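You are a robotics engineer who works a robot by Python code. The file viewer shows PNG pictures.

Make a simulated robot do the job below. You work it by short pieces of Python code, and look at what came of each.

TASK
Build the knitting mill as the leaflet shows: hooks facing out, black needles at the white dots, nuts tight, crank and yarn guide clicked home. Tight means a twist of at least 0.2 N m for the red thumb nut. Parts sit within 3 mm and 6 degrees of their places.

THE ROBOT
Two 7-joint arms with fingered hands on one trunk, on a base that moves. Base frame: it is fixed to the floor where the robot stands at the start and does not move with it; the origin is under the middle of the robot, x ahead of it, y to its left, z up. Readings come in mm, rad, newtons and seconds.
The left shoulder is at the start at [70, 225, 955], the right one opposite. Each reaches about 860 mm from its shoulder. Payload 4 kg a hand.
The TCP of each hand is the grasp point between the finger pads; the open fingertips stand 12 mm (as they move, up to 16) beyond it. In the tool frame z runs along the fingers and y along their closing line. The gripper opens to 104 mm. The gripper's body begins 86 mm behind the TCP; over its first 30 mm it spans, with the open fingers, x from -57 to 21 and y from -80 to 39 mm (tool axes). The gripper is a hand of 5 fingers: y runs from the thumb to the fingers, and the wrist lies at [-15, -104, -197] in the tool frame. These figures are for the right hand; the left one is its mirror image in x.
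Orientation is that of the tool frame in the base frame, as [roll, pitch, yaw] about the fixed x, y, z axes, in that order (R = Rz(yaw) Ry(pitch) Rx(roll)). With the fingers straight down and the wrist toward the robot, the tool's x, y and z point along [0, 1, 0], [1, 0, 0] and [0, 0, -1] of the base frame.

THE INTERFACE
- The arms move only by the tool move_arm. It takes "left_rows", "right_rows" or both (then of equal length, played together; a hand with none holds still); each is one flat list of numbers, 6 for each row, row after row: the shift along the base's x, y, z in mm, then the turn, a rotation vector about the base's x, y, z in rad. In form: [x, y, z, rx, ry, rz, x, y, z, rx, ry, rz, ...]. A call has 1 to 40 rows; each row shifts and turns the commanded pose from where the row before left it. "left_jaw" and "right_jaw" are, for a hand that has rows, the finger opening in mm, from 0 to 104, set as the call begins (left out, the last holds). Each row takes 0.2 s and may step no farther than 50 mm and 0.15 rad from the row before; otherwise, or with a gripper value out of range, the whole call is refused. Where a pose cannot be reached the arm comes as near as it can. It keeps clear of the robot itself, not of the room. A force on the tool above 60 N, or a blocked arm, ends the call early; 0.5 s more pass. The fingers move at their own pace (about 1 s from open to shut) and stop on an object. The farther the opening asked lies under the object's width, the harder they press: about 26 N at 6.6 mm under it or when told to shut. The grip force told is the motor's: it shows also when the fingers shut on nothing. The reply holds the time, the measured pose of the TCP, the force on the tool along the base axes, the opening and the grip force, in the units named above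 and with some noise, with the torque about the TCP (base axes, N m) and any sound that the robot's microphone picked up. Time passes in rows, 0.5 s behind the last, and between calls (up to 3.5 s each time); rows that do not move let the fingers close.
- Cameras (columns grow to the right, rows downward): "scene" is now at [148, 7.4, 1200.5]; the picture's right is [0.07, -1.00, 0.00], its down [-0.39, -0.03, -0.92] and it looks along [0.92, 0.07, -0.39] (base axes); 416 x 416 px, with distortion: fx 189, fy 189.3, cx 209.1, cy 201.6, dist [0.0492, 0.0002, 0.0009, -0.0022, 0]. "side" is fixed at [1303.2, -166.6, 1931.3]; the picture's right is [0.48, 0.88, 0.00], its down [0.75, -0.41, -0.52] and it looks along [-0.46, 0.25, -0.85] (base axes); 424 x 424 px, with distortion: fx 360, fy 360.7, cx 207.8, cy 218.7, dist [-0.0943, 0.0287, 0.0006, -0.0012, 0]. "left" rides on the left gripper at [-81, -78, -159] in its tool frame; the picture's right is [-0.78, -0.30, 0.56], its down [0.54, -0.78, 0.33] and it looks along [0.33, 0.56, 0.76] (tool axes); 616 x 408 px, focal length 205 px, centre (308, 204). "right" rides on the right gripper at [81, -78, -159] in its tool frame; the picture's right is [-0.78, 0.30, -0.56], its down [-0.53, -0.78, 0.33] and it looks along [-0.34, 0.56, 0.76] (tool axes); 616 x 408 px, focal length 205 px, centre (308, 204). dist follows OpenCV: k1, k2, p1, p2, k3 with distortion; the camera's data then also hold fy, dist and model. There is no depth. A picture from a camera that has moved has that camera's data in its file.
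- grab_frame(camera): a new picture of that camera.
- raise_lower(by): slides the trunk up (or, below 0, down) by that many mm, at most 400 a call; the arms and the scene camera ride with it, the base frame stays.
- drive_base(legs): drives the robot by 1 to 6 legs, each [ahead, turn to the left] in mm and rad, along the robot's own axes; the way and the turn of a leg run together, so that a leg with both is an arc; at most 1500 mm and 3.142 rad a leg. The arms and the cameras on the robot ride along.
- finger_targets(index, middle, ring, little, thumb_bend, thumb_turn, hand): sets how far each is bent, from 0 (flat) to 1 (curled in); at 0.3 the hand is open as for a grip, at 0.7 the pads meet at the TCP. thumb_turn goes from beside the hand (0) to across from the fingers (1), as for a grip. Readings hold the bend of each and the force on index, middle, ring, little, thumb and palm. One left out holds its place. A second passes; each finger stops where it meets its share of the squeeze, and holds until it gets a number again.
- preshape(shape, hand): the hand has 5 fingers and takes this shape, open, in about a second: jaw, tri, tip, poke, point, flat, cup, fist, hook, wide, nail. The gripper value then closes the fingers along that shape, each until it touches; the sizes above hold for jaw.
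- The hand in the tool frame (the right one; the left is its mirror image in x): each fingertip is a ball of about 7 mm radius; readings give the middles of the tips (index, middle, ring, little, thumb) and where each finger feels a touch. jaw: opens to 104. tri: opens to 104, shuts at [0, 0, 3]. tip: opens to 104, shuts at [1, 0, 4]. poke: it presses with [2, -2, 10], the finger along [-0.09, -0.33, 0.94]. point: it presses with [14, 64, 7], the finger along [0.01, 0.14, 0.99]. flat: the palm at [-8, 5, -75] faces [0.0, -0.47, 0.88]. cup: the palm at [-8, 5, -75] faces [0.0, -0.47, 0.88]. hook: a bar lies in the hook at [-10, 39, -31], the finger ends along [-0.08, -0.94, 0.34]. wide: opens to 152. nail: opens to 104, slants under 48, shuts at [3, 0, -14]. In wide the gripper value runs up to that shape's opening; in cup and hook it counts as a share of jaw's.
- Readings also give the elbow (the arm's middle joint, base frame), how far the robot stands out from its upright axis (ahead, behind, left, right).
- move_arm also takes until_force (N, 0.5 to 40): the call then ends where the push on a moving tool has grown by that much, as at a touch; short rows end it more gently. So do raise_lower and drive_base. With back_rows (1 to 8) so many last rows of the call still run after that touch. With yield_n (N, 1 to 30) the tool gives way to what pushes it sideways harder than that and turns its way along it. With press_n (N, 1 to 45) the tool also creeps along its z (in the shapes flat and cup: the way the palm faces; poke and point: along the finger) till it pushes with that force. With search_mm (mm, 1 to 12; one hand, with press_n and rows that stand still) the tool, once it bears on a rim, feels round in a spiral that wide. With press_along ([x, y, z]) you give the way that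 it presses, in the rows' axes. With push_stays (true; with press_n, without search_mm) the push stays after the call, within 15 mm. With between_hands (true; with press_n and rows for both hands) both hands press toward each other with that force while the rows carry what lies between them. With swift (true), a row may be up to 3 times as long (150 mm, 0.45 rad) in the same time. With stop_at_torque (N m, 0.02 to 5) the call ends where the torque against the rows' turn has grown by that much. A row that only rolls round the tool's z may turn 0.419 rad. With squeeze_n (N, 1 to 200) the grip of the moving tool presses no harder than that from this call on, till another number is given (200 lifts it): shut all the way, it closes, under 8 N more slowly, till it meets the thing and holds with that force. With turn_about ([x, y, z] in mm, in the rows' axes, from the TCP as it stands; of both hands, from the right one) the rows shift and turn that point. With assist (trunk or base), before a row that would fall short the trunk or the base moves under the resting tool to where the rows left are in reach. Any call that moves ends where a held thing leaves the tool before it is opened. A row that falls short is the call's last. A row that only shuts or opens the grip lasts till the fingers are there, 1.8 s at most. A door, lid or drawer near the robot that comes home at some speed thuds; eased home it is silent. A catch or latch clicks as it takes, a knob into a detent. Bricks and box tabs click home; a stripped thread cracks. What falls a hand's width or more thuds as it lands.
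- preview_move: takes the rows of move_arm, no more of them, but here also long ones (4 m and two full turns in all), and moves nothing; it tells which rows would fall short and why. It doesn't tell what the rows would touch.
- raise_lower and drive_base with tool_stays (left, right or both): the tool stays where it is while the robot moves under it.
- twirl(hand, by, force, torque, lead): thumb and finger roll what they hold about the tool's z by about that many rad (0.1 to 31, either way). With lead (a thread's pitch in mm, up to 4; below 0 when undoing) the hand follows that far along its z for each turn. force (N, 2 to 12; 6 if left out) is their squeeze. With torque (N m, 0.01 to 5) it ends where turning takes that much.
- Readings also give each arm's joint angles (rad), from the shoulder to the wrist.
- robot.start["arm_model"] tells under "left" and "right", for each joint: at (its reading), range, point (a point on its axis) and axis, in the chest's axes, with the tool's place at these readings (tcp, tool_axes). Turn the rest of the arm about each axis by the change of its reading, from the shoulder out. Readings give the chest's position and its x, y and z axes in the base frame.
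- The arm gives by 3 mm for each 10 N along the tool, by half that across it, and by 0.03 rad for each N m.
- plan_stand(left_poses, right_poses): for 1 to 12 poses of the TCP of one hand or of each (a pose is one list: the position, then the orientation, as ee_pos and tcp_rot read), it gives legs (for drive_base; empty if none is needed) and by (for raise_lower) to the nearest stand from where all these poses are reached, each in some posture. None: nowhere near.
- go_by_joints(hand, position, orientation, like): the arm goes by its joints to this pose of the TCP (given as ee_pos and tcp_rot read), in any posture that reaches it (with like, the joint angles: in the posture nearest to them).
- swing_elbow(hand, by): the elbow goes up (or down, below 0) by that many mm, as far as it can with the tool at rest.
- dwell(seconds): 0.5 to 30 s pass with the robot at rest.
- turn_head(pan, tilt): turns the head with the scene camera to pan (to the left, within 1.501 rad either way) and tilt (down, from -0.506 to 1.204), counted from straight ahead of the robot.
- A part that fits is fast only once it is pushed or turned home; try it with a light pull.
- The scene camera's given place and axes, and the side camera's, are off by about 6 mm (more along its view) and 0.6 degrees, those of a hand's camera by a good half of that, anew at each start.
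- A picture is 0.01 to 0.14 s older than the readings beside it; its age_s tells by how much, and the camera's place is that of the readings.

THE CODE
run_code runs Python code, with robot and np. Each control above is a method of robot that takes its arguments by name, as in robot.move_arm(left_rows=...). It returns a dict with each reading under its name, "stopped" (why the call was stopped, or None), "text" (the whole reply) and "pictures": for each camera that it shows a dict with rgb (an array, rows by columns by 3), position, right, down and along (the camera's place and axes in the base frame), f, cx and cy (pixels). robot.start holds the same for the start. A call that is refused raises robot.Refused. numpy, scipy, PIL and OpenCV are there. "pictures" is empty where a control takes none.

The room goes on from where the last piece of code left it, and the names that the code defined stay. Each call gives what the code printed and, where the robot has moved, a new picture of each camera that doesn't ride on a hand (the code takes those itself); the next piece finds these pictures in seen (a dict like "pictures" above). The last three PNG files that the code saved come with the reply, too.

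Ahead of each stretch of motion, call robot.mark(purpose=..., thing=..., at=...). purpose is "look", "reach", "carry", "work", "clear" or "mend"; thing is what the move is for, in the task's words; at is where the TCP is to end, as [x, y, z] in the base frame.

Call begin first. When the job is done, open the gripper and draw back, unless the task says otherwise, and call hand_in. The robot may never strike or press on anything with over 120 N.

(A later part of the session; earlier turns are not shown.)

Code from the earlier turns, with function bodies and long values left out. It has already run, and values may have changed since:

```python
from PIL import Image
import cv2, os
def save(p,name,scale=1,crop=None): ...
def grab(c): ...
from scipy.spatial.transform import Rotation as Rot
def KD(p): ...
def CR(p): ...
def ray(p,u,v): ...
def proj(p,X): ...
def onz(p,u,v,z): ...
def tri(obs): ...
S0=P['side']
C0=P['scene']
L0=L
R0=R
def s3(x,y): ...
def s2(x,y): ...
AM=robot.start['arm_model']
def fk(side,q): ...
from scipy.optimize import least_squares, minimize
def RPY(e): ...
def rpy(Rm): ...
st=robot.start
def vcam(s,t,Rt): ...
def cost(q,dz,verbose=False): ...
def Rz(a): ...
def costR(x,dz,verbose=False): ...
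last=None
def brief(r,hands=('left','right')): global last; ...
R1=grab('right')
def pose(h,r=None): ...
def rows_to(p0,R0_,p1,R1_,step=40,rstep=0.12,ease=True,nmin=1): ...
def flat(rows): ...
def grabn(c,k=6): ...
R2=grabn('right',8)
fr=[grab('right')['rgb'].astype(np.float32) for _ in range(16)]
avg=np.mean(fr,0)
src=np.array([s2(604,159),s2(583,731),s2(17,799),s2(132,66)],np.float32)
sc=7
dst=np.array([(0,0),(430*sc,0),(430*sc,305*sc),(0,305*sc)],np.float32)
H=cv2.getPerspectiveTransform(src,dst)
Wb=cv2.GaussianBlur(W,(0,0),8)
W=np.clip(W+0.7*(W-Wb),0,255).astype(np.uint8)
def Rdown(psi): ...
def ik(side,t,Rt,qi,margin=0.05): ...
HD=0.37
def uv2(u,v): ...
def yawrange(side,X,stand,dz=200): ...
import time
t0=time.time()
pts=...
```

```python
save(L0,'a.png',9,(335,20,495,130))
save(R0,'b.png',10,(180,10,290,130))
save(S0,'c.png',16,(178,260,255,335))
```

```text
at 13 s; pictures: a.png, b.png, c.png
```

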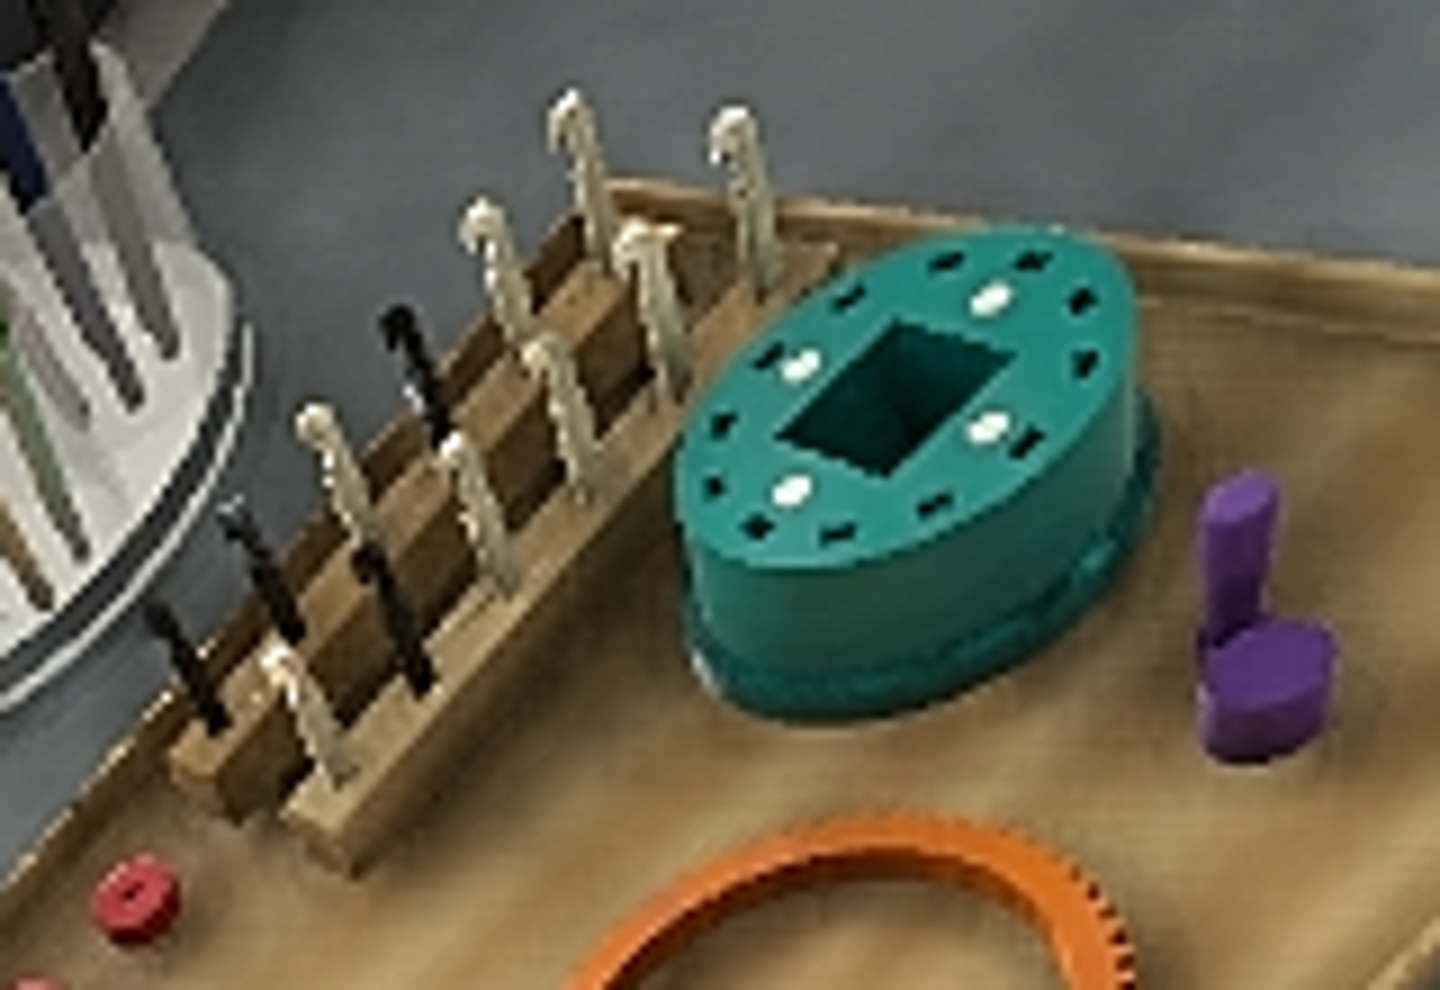

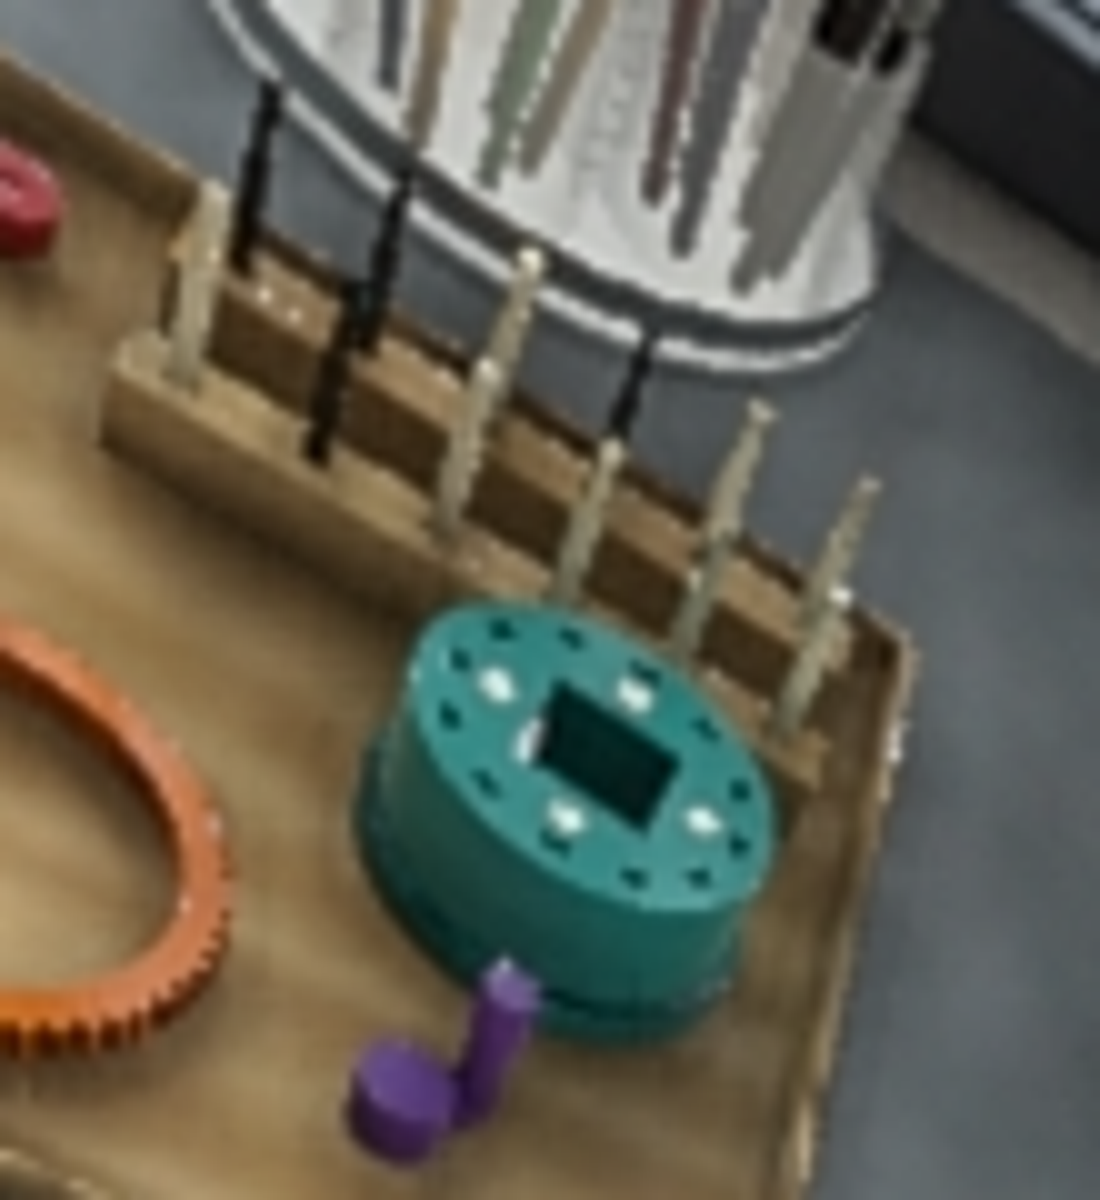

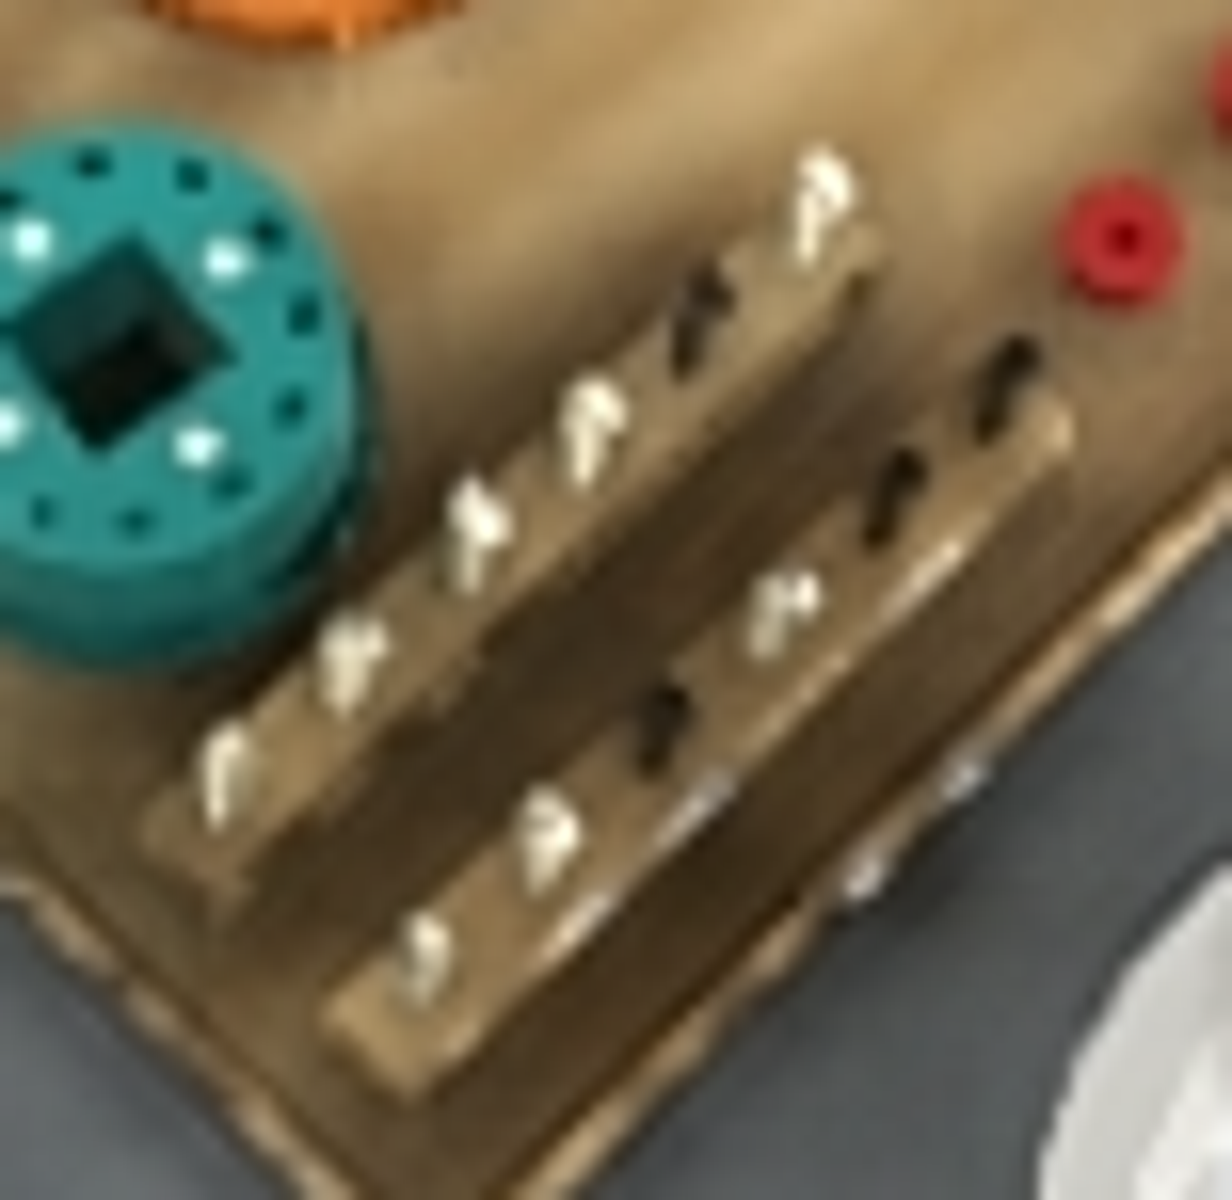

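```python
def cr(x,y,s,x0,y0): return (x+.5)/s-.5+x0,(y+.5)/s-.5+y0
La=lambda x,y:(L0,*cr(x,y,9,335,20)); Rb=lambda x,y:(R0,*cr(x,y,10,180,10)); Sc=lambda x,y:(S0,*cr(x,y,16,178,260))
def UV(X): return np.array([X[0]*np.cos(HD)+X[1]*np.sin(HD),-X[0]*np.sin(HD)+X[1]*np.cos(HD),X[2]])
for nm,o in dict(F1top=[La(282,650),Rb(212,185)],F1bot=[La(340,780),Rb(182,385),Sc(805,262)],F2bot=[La(425,690),Rb(317,462),Sc(680,372)],F6top=[La(735,110),Rb(843,592)],F6bot=[La(765,290),Rb(790,735),Sc(215,825)],B1top=[La(155,600),Rb(270,88)],B1bot=[La(218,732),Rb(240,272),Sc(985,440)],B6top=[La(570,95),Rb(870,482)],cyl=[La(895,397),Rb(607,755),Sc(112,345)],hub=[La(1268,665),Rb(403,1085)],knob=[La(1240,505),Rb(510,985)]).items():
    X,e=tri(o);print(nm,X,UV(X),e)
s6=lambda x,y:(S0,*cr(x,y,6,40,180))
for nm,o in dict(ring=[s6(938,396),(L0,*s2(854,272)),(R0,*s2(340,177))],frame=[s6(1157,256),(L0,*s2(734,372)),(R0,*s2(163,76))],pinion=[s6(1382,461),(L0,*s2(647,296))],nut1=[s6(1305,514),(L0,*s2(677,265)),(R0,*s2(318,29))],nut2=[s6(1249,569),(L0,*s2(700,237)),(R0,*s2(361,55))],guide=[s6(1440,338),(L0,*s2(600,302)),(C0,*s3(434,630))],studL=[s6(527,852),(R0,*s2(623,248)),(C0,*s3(834,633))],pin=[s6(210,997),(R0,*s2(700,316)),(C0,*s3(957,643))],sock=[s6(510,1097),(R0,*s2(659,238)),(C0,*s3(849,616))]).items():
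    X,e=tri(o);print(nm,X,UV(X),e)
```

```text
F1top [911.88 126.5  831.67] [ 895.92 -211.81  831.67] [2.3, 2.3]
F1bot [914.45 125.52 775.88] [ 897.95 -213.65  775.88] [3.7, 3.7, 1.7]
F2bot [923.57  91.38 776.03] [ 894.11 -248.78  776.03] [3.0, 3.0, 3.6]
F6top [962.61 -36.84 831.92] [ 884.15 -382.44  831.92] [3.0, 3.0]
F6bot [965.24 -41.04 777.83] [ 885.08 -387.31  777.83] [3.1, 2.0, 3.5]
B1top [964.73 141.77 830.43] [ 950.72 -216.68  830.43] [4.0, 4.0]
B1bot [967.59 140.77 775.61] [ 953.02 -218.65  775.61] [3.5, 3.4, 3.7]
B6top [1015.32  -20.91  832.14] [ 939.05 -386.65  832.14] [3.5, 3.5]
cyl [871.18 -18.11 804.41] [ 805.68 -331.92  804.41] [2.1, 2.3, 1.3]
hub [759.92 -29.83 772.75] [ 697.7  -302.61  772.75] [3.3, 3.3]
knob [783.19 -38.21 799.57] [ 716.38 -318.83  799.57] [1.7, 1.7]
ring [748.71  86.33 763.38] [ 729.26 -190.25  763.38] [3.7, 4.1, 6.4]
frame [725.39 253.54 758.39] [767.98 -25.93 758.39] [2.6, 4.8, 6.0]
pinion [919.42 297.04 766.22] [964.62 -55.53 766.22] [0.9, 0.9]
nut1 [926.19 237.62 769.01] [ 949.44 -113.39  769.01] [1.6, 2.5, 3.4]
nut2 [940.36 189.86 770.54] [ 945.38 -163.04  770.54] [1.5, 2.9, 3.6]
guide [891.67 347.   835.96] [956.81   1.08 835.96] [4.6, 2.3, 5.2]
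studL [ 916.16 -236.68  832.98] [ 768.58 -551.97  832.98] [1.5, 6.6, 6.4]
pin [ 910.18 -406.19  830.66] [ 701.7  -707.84  830.66] [1.6, 3.2, 3.6]
sock [1021.81 -290.06  818.15] [ 847.77 -639.93  818.15] [3.2, 4.1, 3.7]
at 13 s; pictures: none, as the robot has not moved
```

```python
_A={s:(np.array([np.array(a)/np.linalg.norm(a) for a in AM[s]['axis']]),np.array(AM[s]['point'],float),np.array(AM[s]['at']),np.array(AM[s]['tcp'],float),np.array(AM[s]['tool_axes']).T,np.array(AM[s]['range'])) for s in ('left','right')}
def fkJ(side,q):
    ax,pt,at,tcp,Rt0,_=_A[side];Rm=np.eye(3);t=np.zeros(3);P_=np.zeros((7,3));W_=np.zeros((7,3))
    for i in range(7):
        P_[i]=Rm@pt[i]+t;W_[i]=Rm@ax[i]
        Ri=cv2.Rodrigues(ax[i]*(q[i]-at[i]))[0]
        t=t+Rm@(pt[i]-Ri@pt[i]);Rm=Rm@Ri
    x=Rm@tcp+t
    J=np.vstack([np.cross(W_,x-P_).T,300*W_.T])
    return x,Rm@Rt0,J,P_,W_
def ik(side,t,Rt,qi,margin=0.06,it=40):
    lim=_A[side][5];lo=lim[:,0]+margin;hi=lim[:,1]-margin;q=np.clip(qi,lo,hi);sg=1 if side=='left' else -1
    for k in range(it):
        x,B,J,P_,W_=fkJ(side,q)
        e=np.concatenate([t-x,300*cv2.Rodrigues(Rt@B.T)[0].ravel()])
        Je=np.cross(W_,P_[3]-P_).T;Je[:,3:]=0
        rowsJ=[J];rowsE=[e]
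        if sg*P_[3][1]<120: rowsJ.append(sg*Je[1:2]);rowsE.append([120-sg*P_[3][1]])
        if P_[3][2]>200: rowsJ.append(Je[2:3]);rowsE.append([200-P_[3][2]])
        if P_[3][2]<-230: rowsJ.append(Je[2:3]);rowsE.append([-230-P_[3][2]])
        Jf=np.vstack(rowsJ);ef=np.concatenate(rowsE)
        if np.linalg.norm(ef)<0.3: break
        free=np.ones(7,bool)
        for _ in range(3):
            Jm=Jf*free;dq=Jm.T@np.linalg.solve(Jm@Jm.T+100*np.eye(len(ef)),ef)
            bad=((q<=lo+1e-6)&(dq<0))|((q>=hi-1e-6)&(dq>0))
            if not (bad&free).any(): break
            free&=~bad
        q=np.clip(q+dq*min(1,0.35/max(abs(dq).max(),1e-9)),lo,hi)
    return q,np.linalg.norm(ef)
def yawrange(side,X,stand,dz=200):
    x,y,th=stand
    t=Rz(-th)@(np.array(X,float)-[x,y,955+dz])
    sg=1 if side=='left' else -1
    c=np.arctan2(t[1]-sg*225,t[0]-70)
    qs,e=ik(side,t,Rdown(c),np.array([1.2,0.6,-0.8,1.3,0.7,-1.2,0.5]),it=80)
    if e>2: return None
    res=[]
    for d in (-1,1):
        q=qs;a=c
        for k in range(24):
            q2,e=ik(side,t,Rdown(a+d*0.17),q)
            if e>2: break
            q=q2;a+=d*0.17
        res.append(int(round(np.degrees(a+th-HD))))
    return tuple(res)
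def W3(u,v,z): return np.append(uv2(u,v),z)
pts={'mill':W3(766,-638,900),'stR':W3(766,-727,835),'pin':W3(702,-708,815),'F1':W3(896,-212,820),'B1':W3(951,-217,820),'B4':W3(944,-318,820),'B6':W3(939,-387,820),'guide':W3(957,1,820),'pinion':W3(965,-55,765),'nut1':W3(949,-113,765),'frame':W3(768,-26,760),'ring':W3(729,-190,760)}
t0=time.time()
for v,dh,dz in ((-450,0,200),(-450,0,100),(-400,0.2,150),(-330,0.4,150),(-500,0,100)):
    stand=(*uv2(280,v),HD+dh)
    for s in ('right','left'):
        print(v,dh,dz,s,{k:yawrange(s,X,stand,dz) for k,X in pts.items()})
print(time.time()-t0)
```

```text
-450 0 200 right {'mill': (-92, 229), 'stR': (-105, 207), 'pin': (-93, 228), 'F1': None, 'B1': None, 'B4': (2, 70), 'B6': (-32, 84), 'guide': None, 'pinion': None, 'nut1': None, 'frame': None, 'ring': (42, 91)}
-450 0 200 left {'mill': (-132, 4), 'stR': None, 'pin': (-112, -34), 'F1': (-125, 147), 'B1': (-87, 108), 'B4': (-97, 98), 'B6': (-93, 82), 'guide': (-38, 98), 'pinion': (-43, 93), 'nut1': (-67, 98), 'frame': (-179, 142), 'ring': (-219, 103)}
-450 0 100 right {'mill': (-122, 219), 'stR': (-114, 207), 'pin': (-5, 228), 'F1': None, 'B1': None, 'B4': (-8, 70), 'B6': (-42, 94), 'guide': None, 'pinion': None, 'nut1': None, 'frame': None, 'ring': (33, 101)}
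-450 0 100 left {'mill': (-132, 4), 'stR': (-80, -50), 'pin': (-112, -34), 'F1': (-135, 147), 'B1': (-97, 108), 'B4': (-106, 98), 'B6': (-103, 92), 'guide': (-48, 108), 'pinion': (-53, 103), 'nut1': (-77, 118), 'frame': (-179, 133), 'ring': (-228, 93)}
-400 0.2 150 right {'mill': (-92, 229), 'stR': (-106, 206), 'pin': None, 'F1': (-30, 106), 'B1': (-24, 84), 'B4': (-70, 106), 'B6': (-95, 119), 'guide': None, 'pinion': None, 'nut1': None, 'frame': None, 'ring': (-17, 168)}
-400 0.2 150 left {'mill': None, 'stR': None, 'pin': None, 'F1': (-102, 103), 'B1': (-73, 73), 'B4': (-72, 55), 'B6': (-68, 29), 'guide': (-34, 82), 'pinion': (-39, 78), 'nut1': (-54, 83), 'frame': (-178, 134), 'ring': (-218, 104)}
-330 0.4 150 right {'mill': (-118, 184), 'stR': (-130, 172), 'pin': None, 'F1': (-113, 159), 'B1': (-78, 127), 'B4': (-126, 157), 'B6': (-132, 199), 'guide': (25, 54), 'pinion': (-8, 70), 'nut1': (-40, 96), 'frame': (-23, 143), 'ring': (-60, 261)}
-330 0.4 150 left {'mill': None, 'stR': None, 'pin': None, 'F1': (-79, 38), 'B1': (-39, 10), 'B4': None, 'B6': None, 'guide': (-21, 57), 'pinion': (-16, 42), 'nut1': (-40, 38), 'frame': (-168, 144), 'ring': (-206, 106)}
-500 0 100 right {'mill': (-115, 226), 'stR': (-107, 224), 'pin': (3, 237), 'F1': None, 'B1': None, 'B4': (25, 54), 'B6': (-19, 79), 'guide': None, 'pinion': None, 'nut1': None, 'frame': None, 'ring': None}
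-500 0 100 left {'mill': (-158, 37), 'stR': (-116, -18), 'pin': (-139, -12), 'F1': (-130, 153), 'B1': (-92, 113), 'B4': (-102, 113), 'B6': (-108, 106), 'guide': (-34, 102), 'pinion': (-48, 98), 'nut1': (-63, 113), 'frame': (-164, 148), 'ring': (-211, 100)}
10.32921051979065
at 13 s; pictures: none, as the robot has not moved
```

```python
th=1.12
tgt=Rz(th)@np.array([440,-130,1100.])
p0,Rr0=pose('right')
robot.mark(purpose='clear',thing='leaflet',at=tgt.tolist())
r=robot.move_arm(right_rows=flat(rows_to(p0,Rr0,tgt,Rdown(th))));brief(r,['right'])
R3=grabn('right',4)
x,y,h=r['robot x, y, heading'];x,y=2,0.5
G=uv2(275,-450);a=np.arctan2(G[1]-y,G[0]-x);d=np.hypot(G[0]-x,G[1]-y)
print(h,G,a,d)
robot.mark(purpose='reach',thing='needle cylinder',at=(np.append(G,0)+Rz(HD)@np.array([440,-130,1100.])).tolist())
r=robot.drive_base(legs=[[0,float(a-h)]]);print(r['robot x, y, heading'],r['stopped'])
x,y,h=r['robot x, y, heading']
# an arc that ends at the goal whatever the small error of the turn
a=np.arctan2(G[1]-y,G[0]-x);d=np.hypot(G[0]-x,G[1]-y);k=2*(a-h)
r=robot.drive_base(legs=[[float(d),float(k)],[0,float(HD-h-k)]]);brief(r);print(r['robot x, y, heading'],r['chest position'],UV(r['chest position']))
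R4=grabn('right',4);L4=grabn('left',4);C4=grabn('scene',4)
save(R4,'r.png',2);save(L4,'l.png',2);save(C4,'c.png',3)
```

```text
t=14.7 stopped=None
 right: pos [ 310.4  338.5 1101.2] rot [3.132, -0.002, 2.692] F [ 0.5  0.  -0.5] T [-0.01  0.03  0.  ] gap 103.7 grip 0.1 ff [0.0, 0.0, 0.1, 0.0, 0.0, 0.1] q [ 1.81  0.79 -1.27  2.26  1.34 -1.75  1.41] elbow [ 533.5   83.4 1216.1]
  > right joints allow a turn about the tool's z of: [2.269, -4.014]
1.118 [ 419.12 -320.1 ] -0.655309716543222 526.0920881404973
[0.4, -2.3, -0.642] None
t=25.6 stopped=None
 left: pos [ 814.2  142.3 1253.6] rot [3.139, 0.005, 1.926] F [ 0.7 -0.1 -0.2] T [-0.04  0.02  0.04] gap 104.0 grip 0.0 ff [0.0, 0.0, 0.1, 0.0, 0.0, 0.0] q [ 1.69  0.82 -0.72  1.6   1.2  -2.    0.56] elbow [ 543.5  213.  1193.8]
 right: pos [ 873.2 -295.  1103.7] rot [3.127, 0.005, 1.922] F [-0.3  0.9 -0.5] T [-0.02 -0.01 -0.02] gap 103.7 grip 0.0 ff [0.1, 0.0, 0.0, 0.0, 0.1, 0.0] q [ 1.81  0.74 -1.28  2.24  1.33 -1.76  1.42] elbow [ 866.5 -624.6 1217.9]
[419.4, -321.4, 0.352] [419.7, -332.0, 1153.4] [ 271.24 -461.3  1153.4 ]
at 26 s; pictures: scene, side, r.png, l.png, c.png
```

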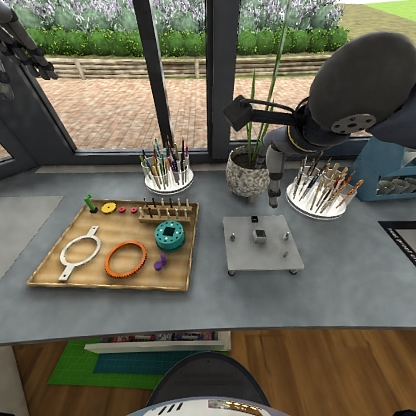

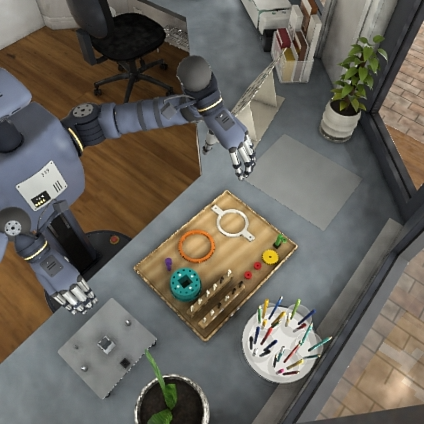

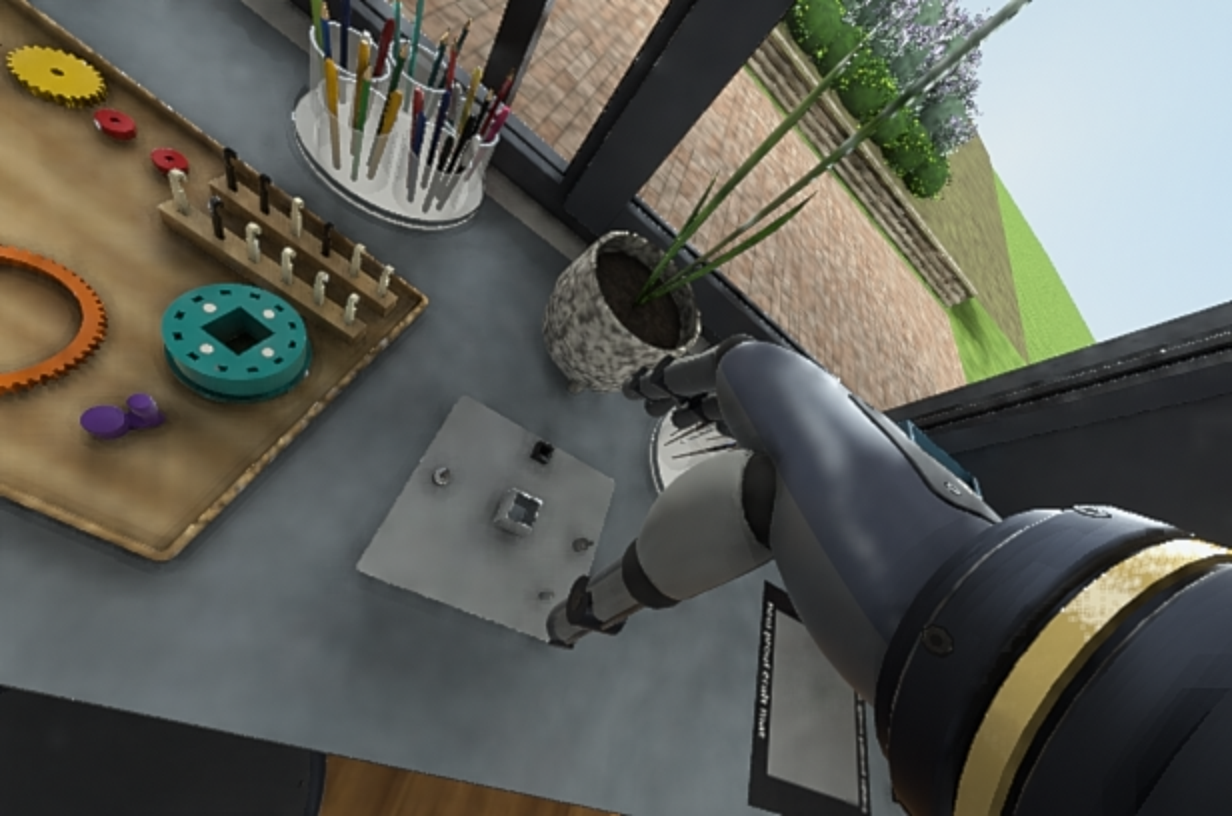

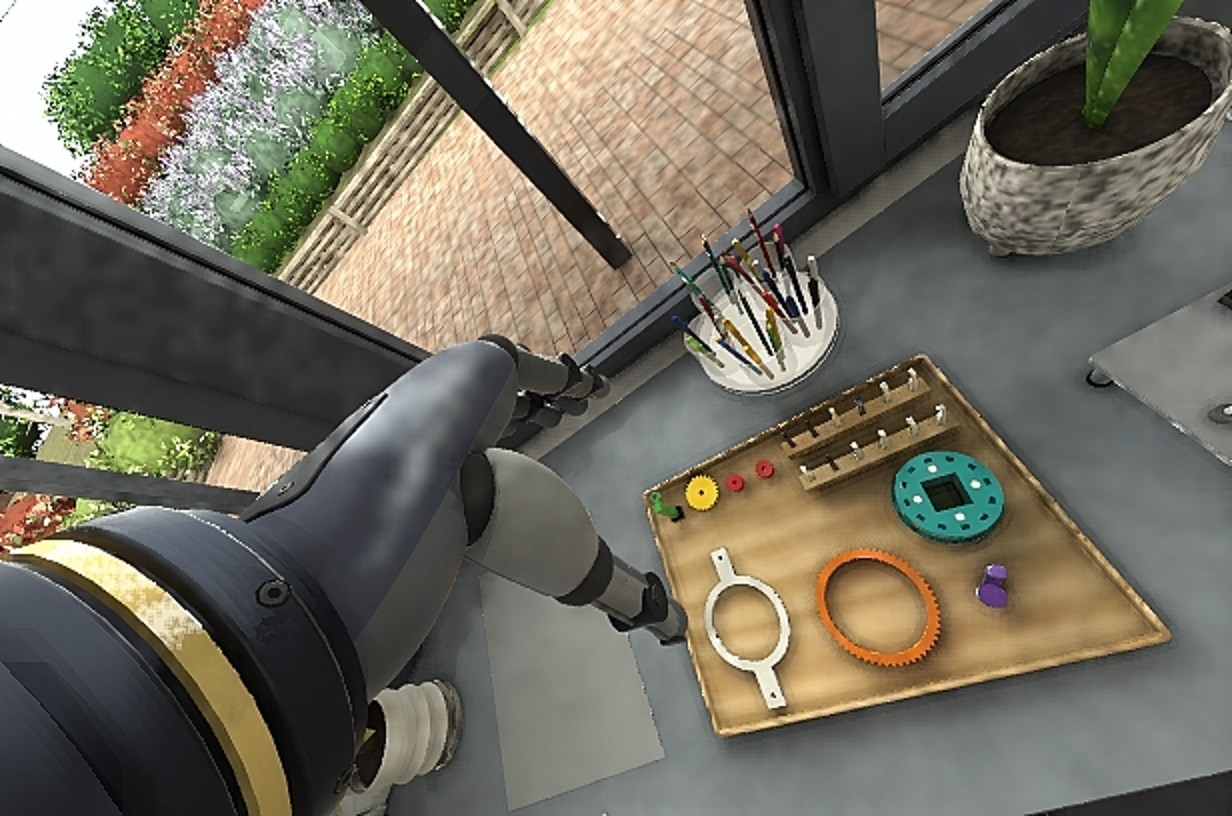

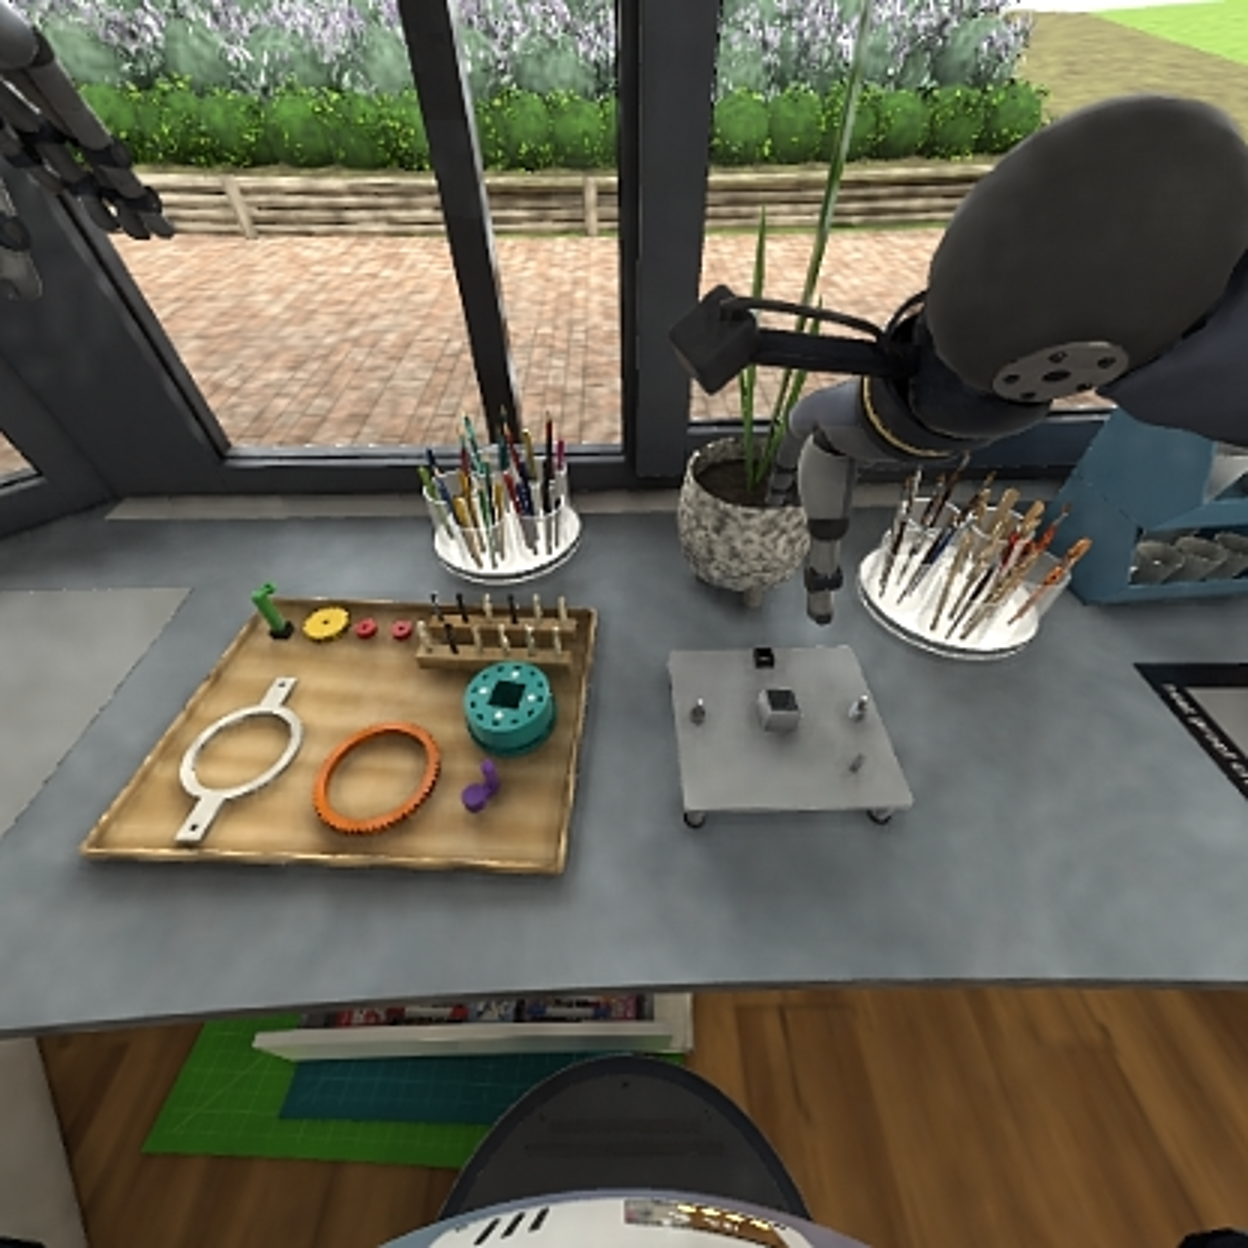

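```python
def snap(c,k=6):
    rs=[robot.grab_frame(camera=c) for _ in range(k)]
    ps=[r['pictures'][c] for r in rs]
    p=dict(ps[-1]);p['f32']=np.mean([q['rgb'].astype(np.float32) for q in ps],0);p['rgb']=np.clip(p['f32']+.5,0,255).astype(np.uint8)
    for key in ('position','right','down','along'): p[key]=np.mean([q[key] for q in ps],0)
    p['cam']=c;p['spread']=np.std([q['position'] for q in ps],0)
    for h in ('left','right'):
        if h+'_ee_pos' in rs[0]:
            p[h+'_t']=np.mean([r[h+'_ee_pos'] for r in rs],0)
            p[h+'_R']=Rot.from_euler('xyz',[r[h+'_tcp_rot'] for r in rs]).mean().as_matrix()
    p['rd']=rs[-1]
    return p
for k in range(4):
    r=robot.grab_frame(camera='right');p=r['pictures']['right']
    print(r['time_s'],r.get('right_ee_pos'),r.get('right_tcp_rot'),r.get('chest position'),r.get('robot x, y, heading'),p['position'],np.round(p['along'],4).tolist())
print(r['text'])
```

```text
Traceback (most recent call last):
  File "code19", line 16, in <module>
    print(r['time_s'],r.get('right_ee_pos'),r.get('right_tcp_rot'),r.get('chest position'),r.get('robot x, y, heading'),p['position'],np.round(p['along'],4).tolist())
          ~^^^^^^^^^^
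KeyError: 'time_s'
at 26 s; pictures: none, as the robot has not moved
```

```python
print(r.keys(),r['text'])
for k in range(6):
    p=grab('right');print(p['position'],np.round(p['along'],4).tolist(),p['age_s'])
for nm,p in (('R4',R4),('R3',R3),('R2',R2),('R1',R1)):
    print(nm,p['position'],np.round(p['along'],4).tolist())
t,Rt=pose('right');print(vcam('right',t,Rt))
```

```text
dict_keys(['stopped', 'text', 'taken', 'pictures']) taken
[ 769.5 -244.6 1261.9] [0.6485, -0.1216, -0.7515] 0.039
[ 769.5 -244.6 1261.9] [0.6485, -0.1216, -0.7515] 0.039
[ 769.5 -244.6 1261.9] [0.6485, -0.1216, -0.7515] 0.039
[ 769.5 -244.6 1261.9] [0.6485, -0.1216, -0.7515] 0.039
[ 769.5 -244.6 1261.9] [0.6485, -0.1216, -0.7515] 0.039
[ 769.5 -244.6 1261.9] [0.6485, -0.1216, -0.7515] 0.039
R4 [ 769.5 -244.6 1261.9] [0.6485, -0.1216, -0.7515]
R3 [ 200.6  303.7 1259.5] [0.5451, 0.3619, -0.7562]
R2 [  85.8  474.9 1118.8] [0.7332, 0.6153, -0.2897]
R1 [ 287.6  259.6 1428.7] [0.5422, 0.3541, -0.7621]
{'position': array([ 768.39, -245.26, 1261.08]), 'right': array([ 0.54, -0.63,  0.57]), 'down': array([-0.54, -0.77, -0.34]), 'along': array([ 0.65, -0.12, -0.75]), 'f': 205.4, 'cx': 308.0, 'cy': 204.0}
at 26 s; pictures: none, as the robot has not moved
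```

```python
for nm,p,t,e in (('R0',R0,st['right_ee_pos'],st['right_tcp_rot']),('R1',R1,[395.7,294.4,1269.2],[3.141,-0.004,2.69]),('R2',R2,[246.8,565.4,1061.4],[2.983,0.705,3.064]),('R3',R3,[310.4,338.5,1101.2],[3.132,-0.002,2.692]),('R4',R4,last['right_ee_pos'],last['right_tcp_rot']),('L0',L0,st['left_ee_pos'],st['left_tcp_rot']),('L4',L4,last['left_ee_pos'],last['left_tcp_rot'])):
    Rt=RPY(e);print(nm,Rt.T@(p['position']-np.array(t)),np.round(Rot.from_matrix(CR(p)@Rt).as_rotvec(),4).tolist())
a=grab('right')['rgb'].astype(float);b=grab('right')['rgb'].astype(float);print((a-b).std())
print(last['text'])
save(R4,'a.png',8,(170,190,320,330));save(R4,'b.png',8,(30,60,220,230))
```

```text
R0 [  81.98  -78.99 -158.96] [0.6749, -0.669, -2.5073]
R1 [  82.71  -78.39 -159.22] [0.6772, -0.6679, -2.5035]
R2 [  79.71  -78.8  -157.61] [0.6727, -0.6729, -2.5042]
R3 [  84.08  -77.54 -158.88] [0.6753, -0.671, -2.5062]
R4 [  82.21  -77.71 -159.76] [0.6731, -0.672, -2.506]
L0 [ -80.08  -79.57 -158.77] [0.6724, 0.672, 2.5058]
L4 [ -81.43  -80.38 -157.7 ] [0.6745, 0.6735, 2.5082]
1.649779750736505
time_s: 25.6
left_ee_pos: [814.2, 142.3, 1253.6]
left_tcp_rot: [3.139, 0.005, 1.926]
left_ft_force: [0.7, -0.1, -0.2]
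left_wrist_torque: [-0.04, 0.02, 0.04]
left_finger_gap: 104.0
left_grip_force: 0.0
left_shape: jaw
left_bend: [0.3, 0.3, 0.3, 0.3, 0.3, 0.97]
left_finger forces: [0.0, 0.0, 0.1, 0.0, 0.0, 0.0]
left_fingertips: [[-6.2, 58.2, 3.5], [10.4, 58.8, 4.6], [27.8, 59.2, -0.1], [42.7, 56.9, -18.6], [0.9, -59.4, 1.7]]
left_joint angles: [1.691, 0.822, -0.719, 1.599, 1.204, -1.998, 0.555]
left_elbow: [543.5, 213.0, 1193.8]
right_ee_pos: [873.2, -295.0, 1103.7]
right_tcp_rot: [3.127, 0.005, 1.922]
right_ft_force: [-0.3, 0.9, -0.5]
right_wrist_torque: [-0.02, -0.01, -0.02]
right_finger_gap: 103.7
right_grip_force: 0.0
right_shape: jaw
right_bend: [0.3, 0.3, 0.3, 0.3, 0.3, 0.97]
right_finger forces: [0.1, 0.0, 0.0, 0.0, 0.1, 0.0]
right_fingertips: [[6.0, 58.4, 3.1], [-11.3, 58.5, 4.3], [-27.7, 59.3, 0.2], [-43.0, 57.4, -19.5], [0.2, -59.2, 1.4]]
right_joint angles: [1.813, 0.745, -1.281, 2.241, 1.333, -1.765, 1.424]
right_elbow: [866.5, -624.6, 1217.9]
trunk travel left (down, up): [-647.0, 293.0]
robot x, y, heading: [419.4, -321.4, 0.352]
stands out: [605.0, 271.0, 531.0, 513.0]
chest position: [419.7, -332.0, 1153.4]
chest axes: [[0.939, 0.3439, 0.0042], [-0.3439, 0.939, 0.0053], [-0.0021, -0.0064, 1.0]]
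head pan, tilt: [0.0, 0.801]
at 26 s; pictures: a.png, b.png
```

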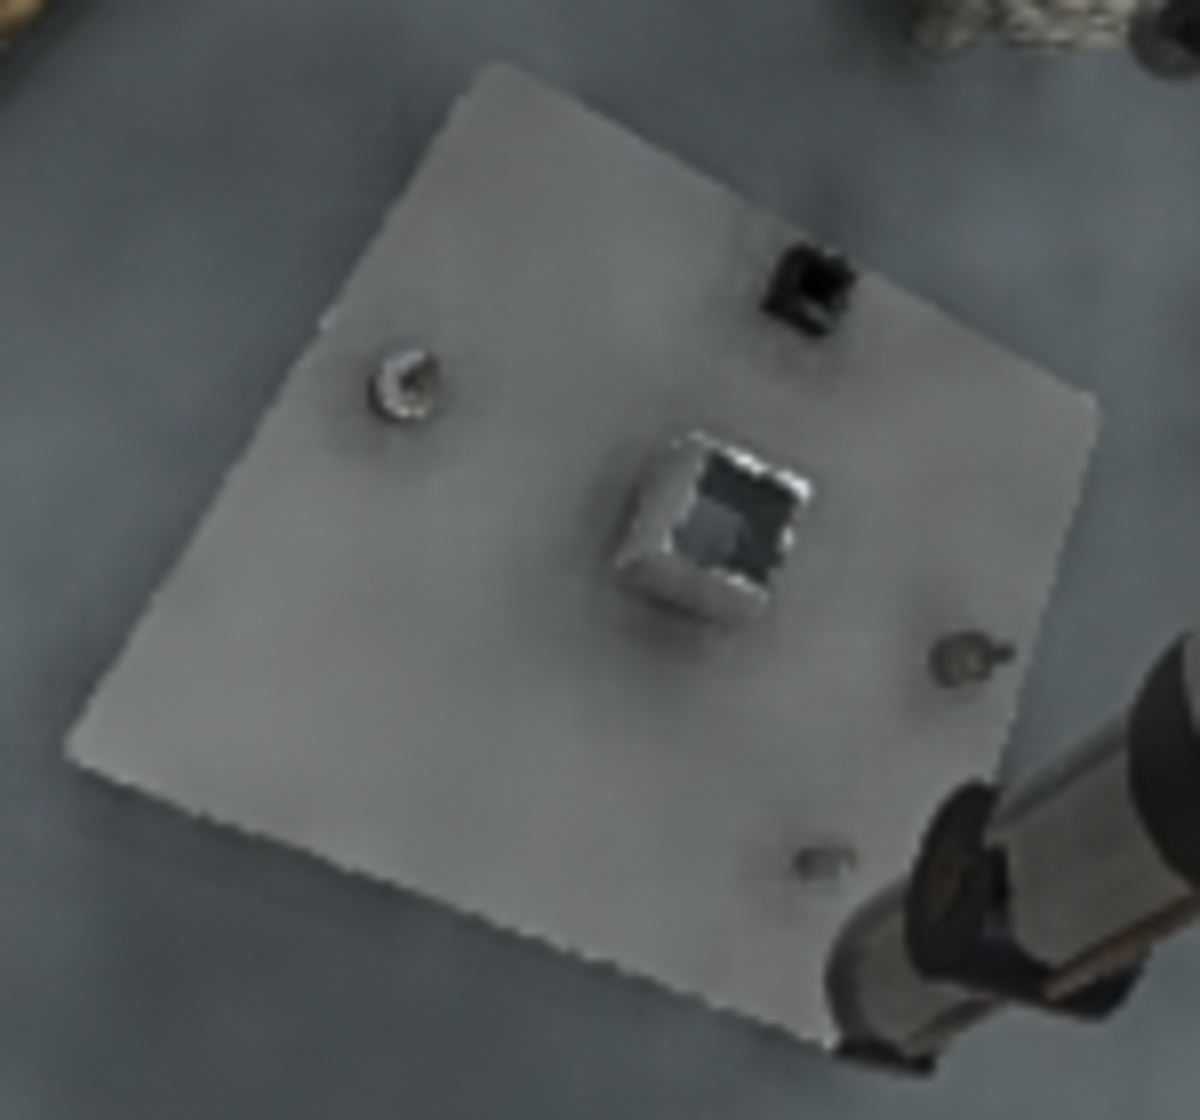

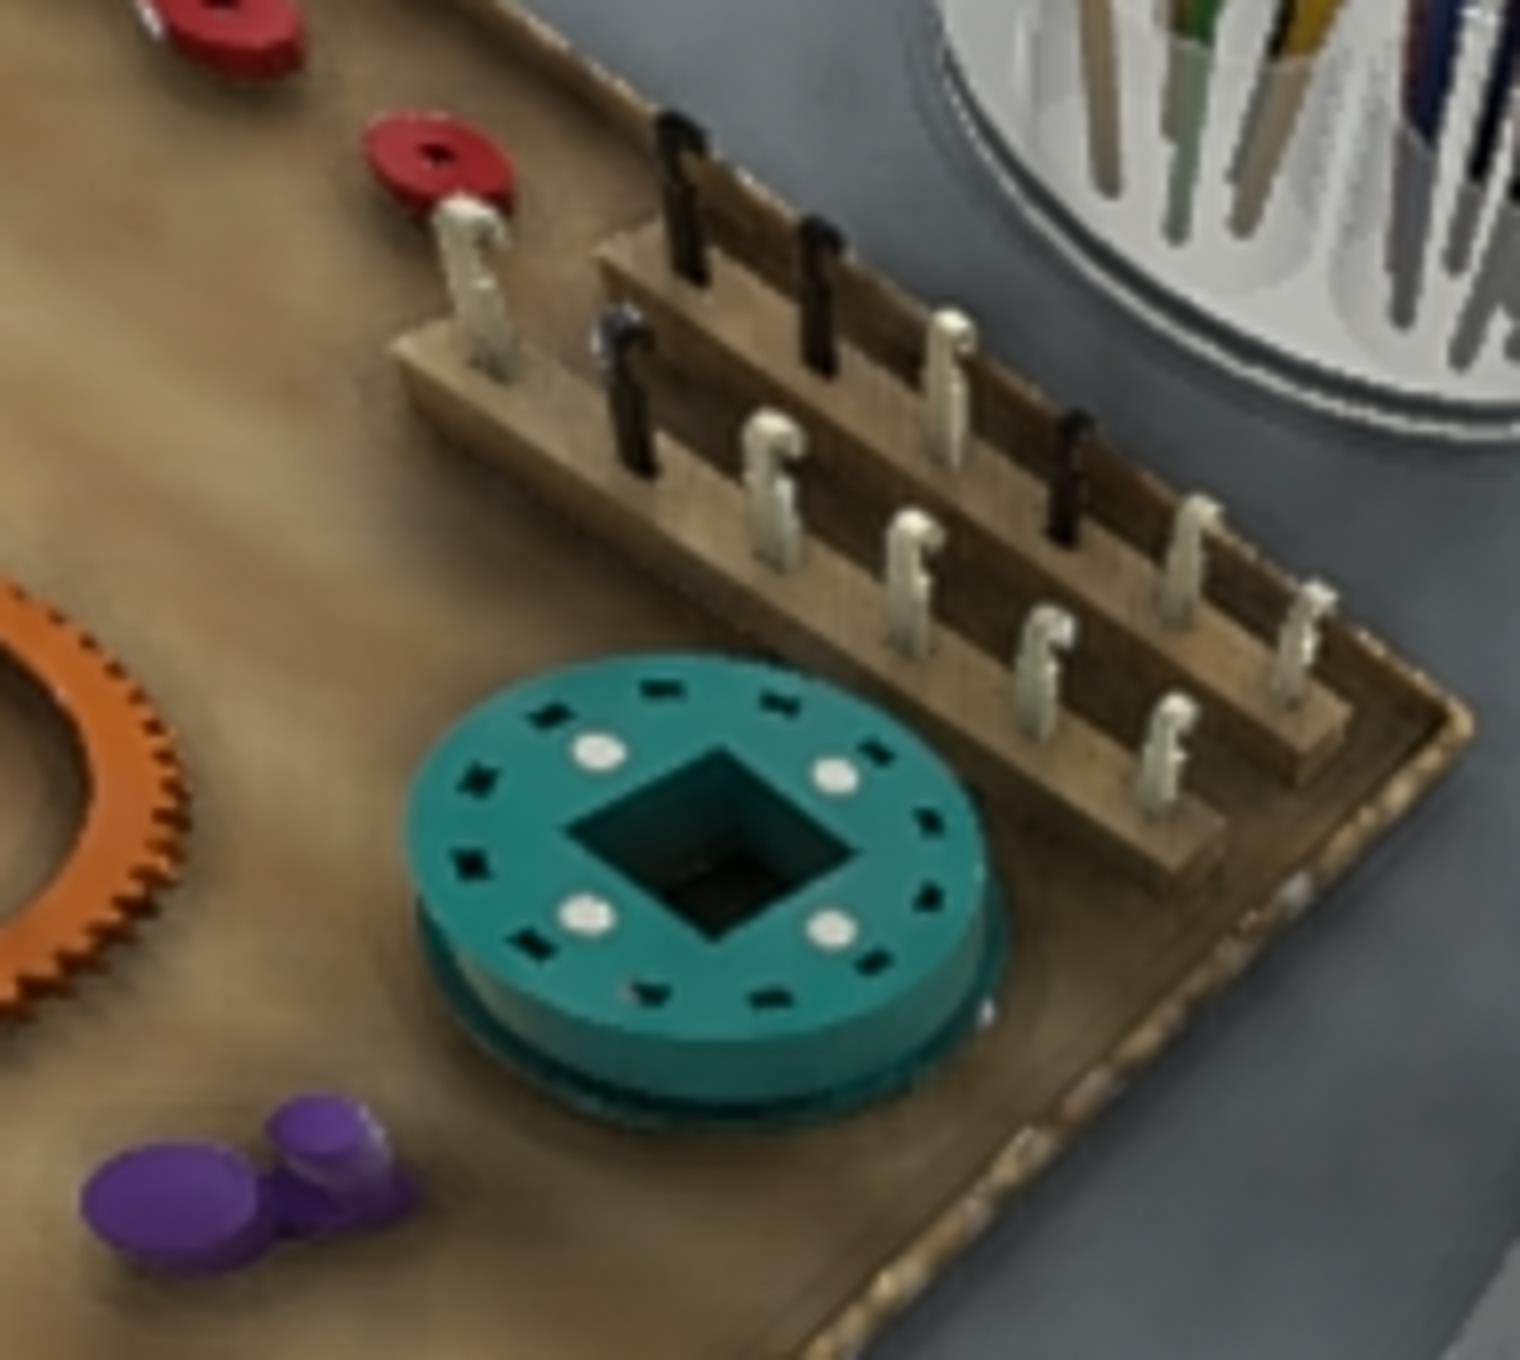

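```python
for k in range(2):
    r=robot.dwell(seconds=0.5);last=r
    p=grab('right');t,Rt=pose('right')
    print(r['time_s'],r['right_ee_pos'],r['right_tcp_rot'],r['chest position'],r['chest axes'][2],r['robot x, y, heading'],p['position'],Rt.T@(p['position']-t))
```

```text
26.1 [881.3, -300.7, 1101.8] [3.132, -0.003, 1.92] [426.9, -337.2, 1153.7] [0.0051, -0.0122, 0.9999] [419.7, -321.3, 0.351] [ 776.3 -251.  1261.2] [  83.1   -80.13 -159.93]
26.7 [881.7, -301.1, 1101.7] [3.132, -0.003, 1.92] [426.4, -340.0, 1154.5] [0.0055, -0.013, 0.9999] [419.6, -321.3, 0.352] [ 776.5 -251.7 1262.2] [  82.89  -80.41 -161.03]
at 27 s; pictures: scene, side
```

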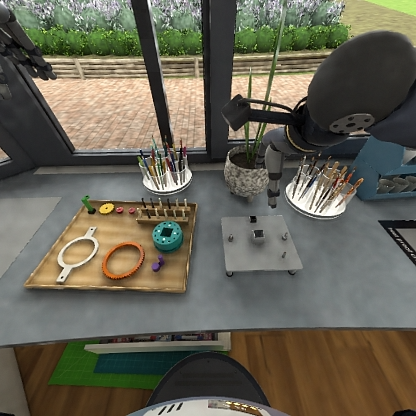

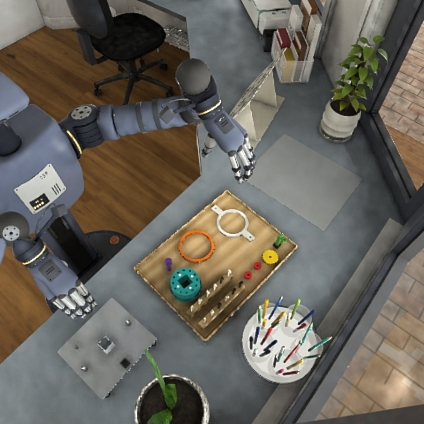

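```python
for k in range(4):
    r=robot.dwell(seconds=0.7);last=r
    p=grab('right');t,Rt=pose('right')
    print(r['time_s'],r['right_ee_pos'],r['right_tcp_rot'],r['chest position'],r['chest axes'][2],r['robot x, y, heading'],p['position'],Rt.T@(p['position']-t))
print(UV(onz(C4,*s3(145,1153),3)),UV(onz(C4,*s3(465,1167),3)),UV(onz(C4,*s3(281,1117),5)),UV(onz(R0,*s2(455,537),3)),UV(onz(R0,*s2(432,511),3)),UV([419.6,-321.3,0]))
C5=grab('scene');save(C5,'c.png',5,(30,310,290,416))
```

```text
27.4 [879.4, -298.8, 1101.2] [3.132, -0.002, 1.92] [426.0, -338.6, 1154.5] [0.0041, -0.0117, 0.9999] [419.6, -321.3, 0.352] [ 775.  -249.  1261.4] [  82.84  -79.52 -160.8 ]
28.1 [879.1, -298.8, 1100.9] [3.132, -0.002, 1.92] [426.0, -338.6, 1154.5] [0.0041, -0.0117, 0.9999] [419.6, -321.3, 0.352] [ 774.8 -249.  1261.2] [  82.8   -79.43 -160.9 ]
28.8 [879.2, -298.9, 1100.9] [3.132, -0.002, 1.92] [426.1, -338.7, 1154.5] [0.0042, -0.0118, 0.9999] [419.6, -321.3, 0.352] [ 774.9 -249.1 1261.1] [  82.8   -79.43 -160.8 ]
29.5 [879.2, -298.9, 1100.9] [3.132, -0.002, 1.92] [426.1, -338.7, 1154.5] [0.0042, -0.0118, 0.9999] [419.6, -321.3, 0.352] [ 774.9 -249.1 1261.2] [  82.8   -79.43 -160.9 ]
[479.99 344.62   3.  ] [ 436.46 -188.02    3.  ] [509.78 140.66   5.  ] [ 405.2  -553.29    3.  ] [ 469.39 -483.17    3.  ] [ 275.02 -451.29    0.  ]
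at 29 s; pictures: scene, side, c.png
```

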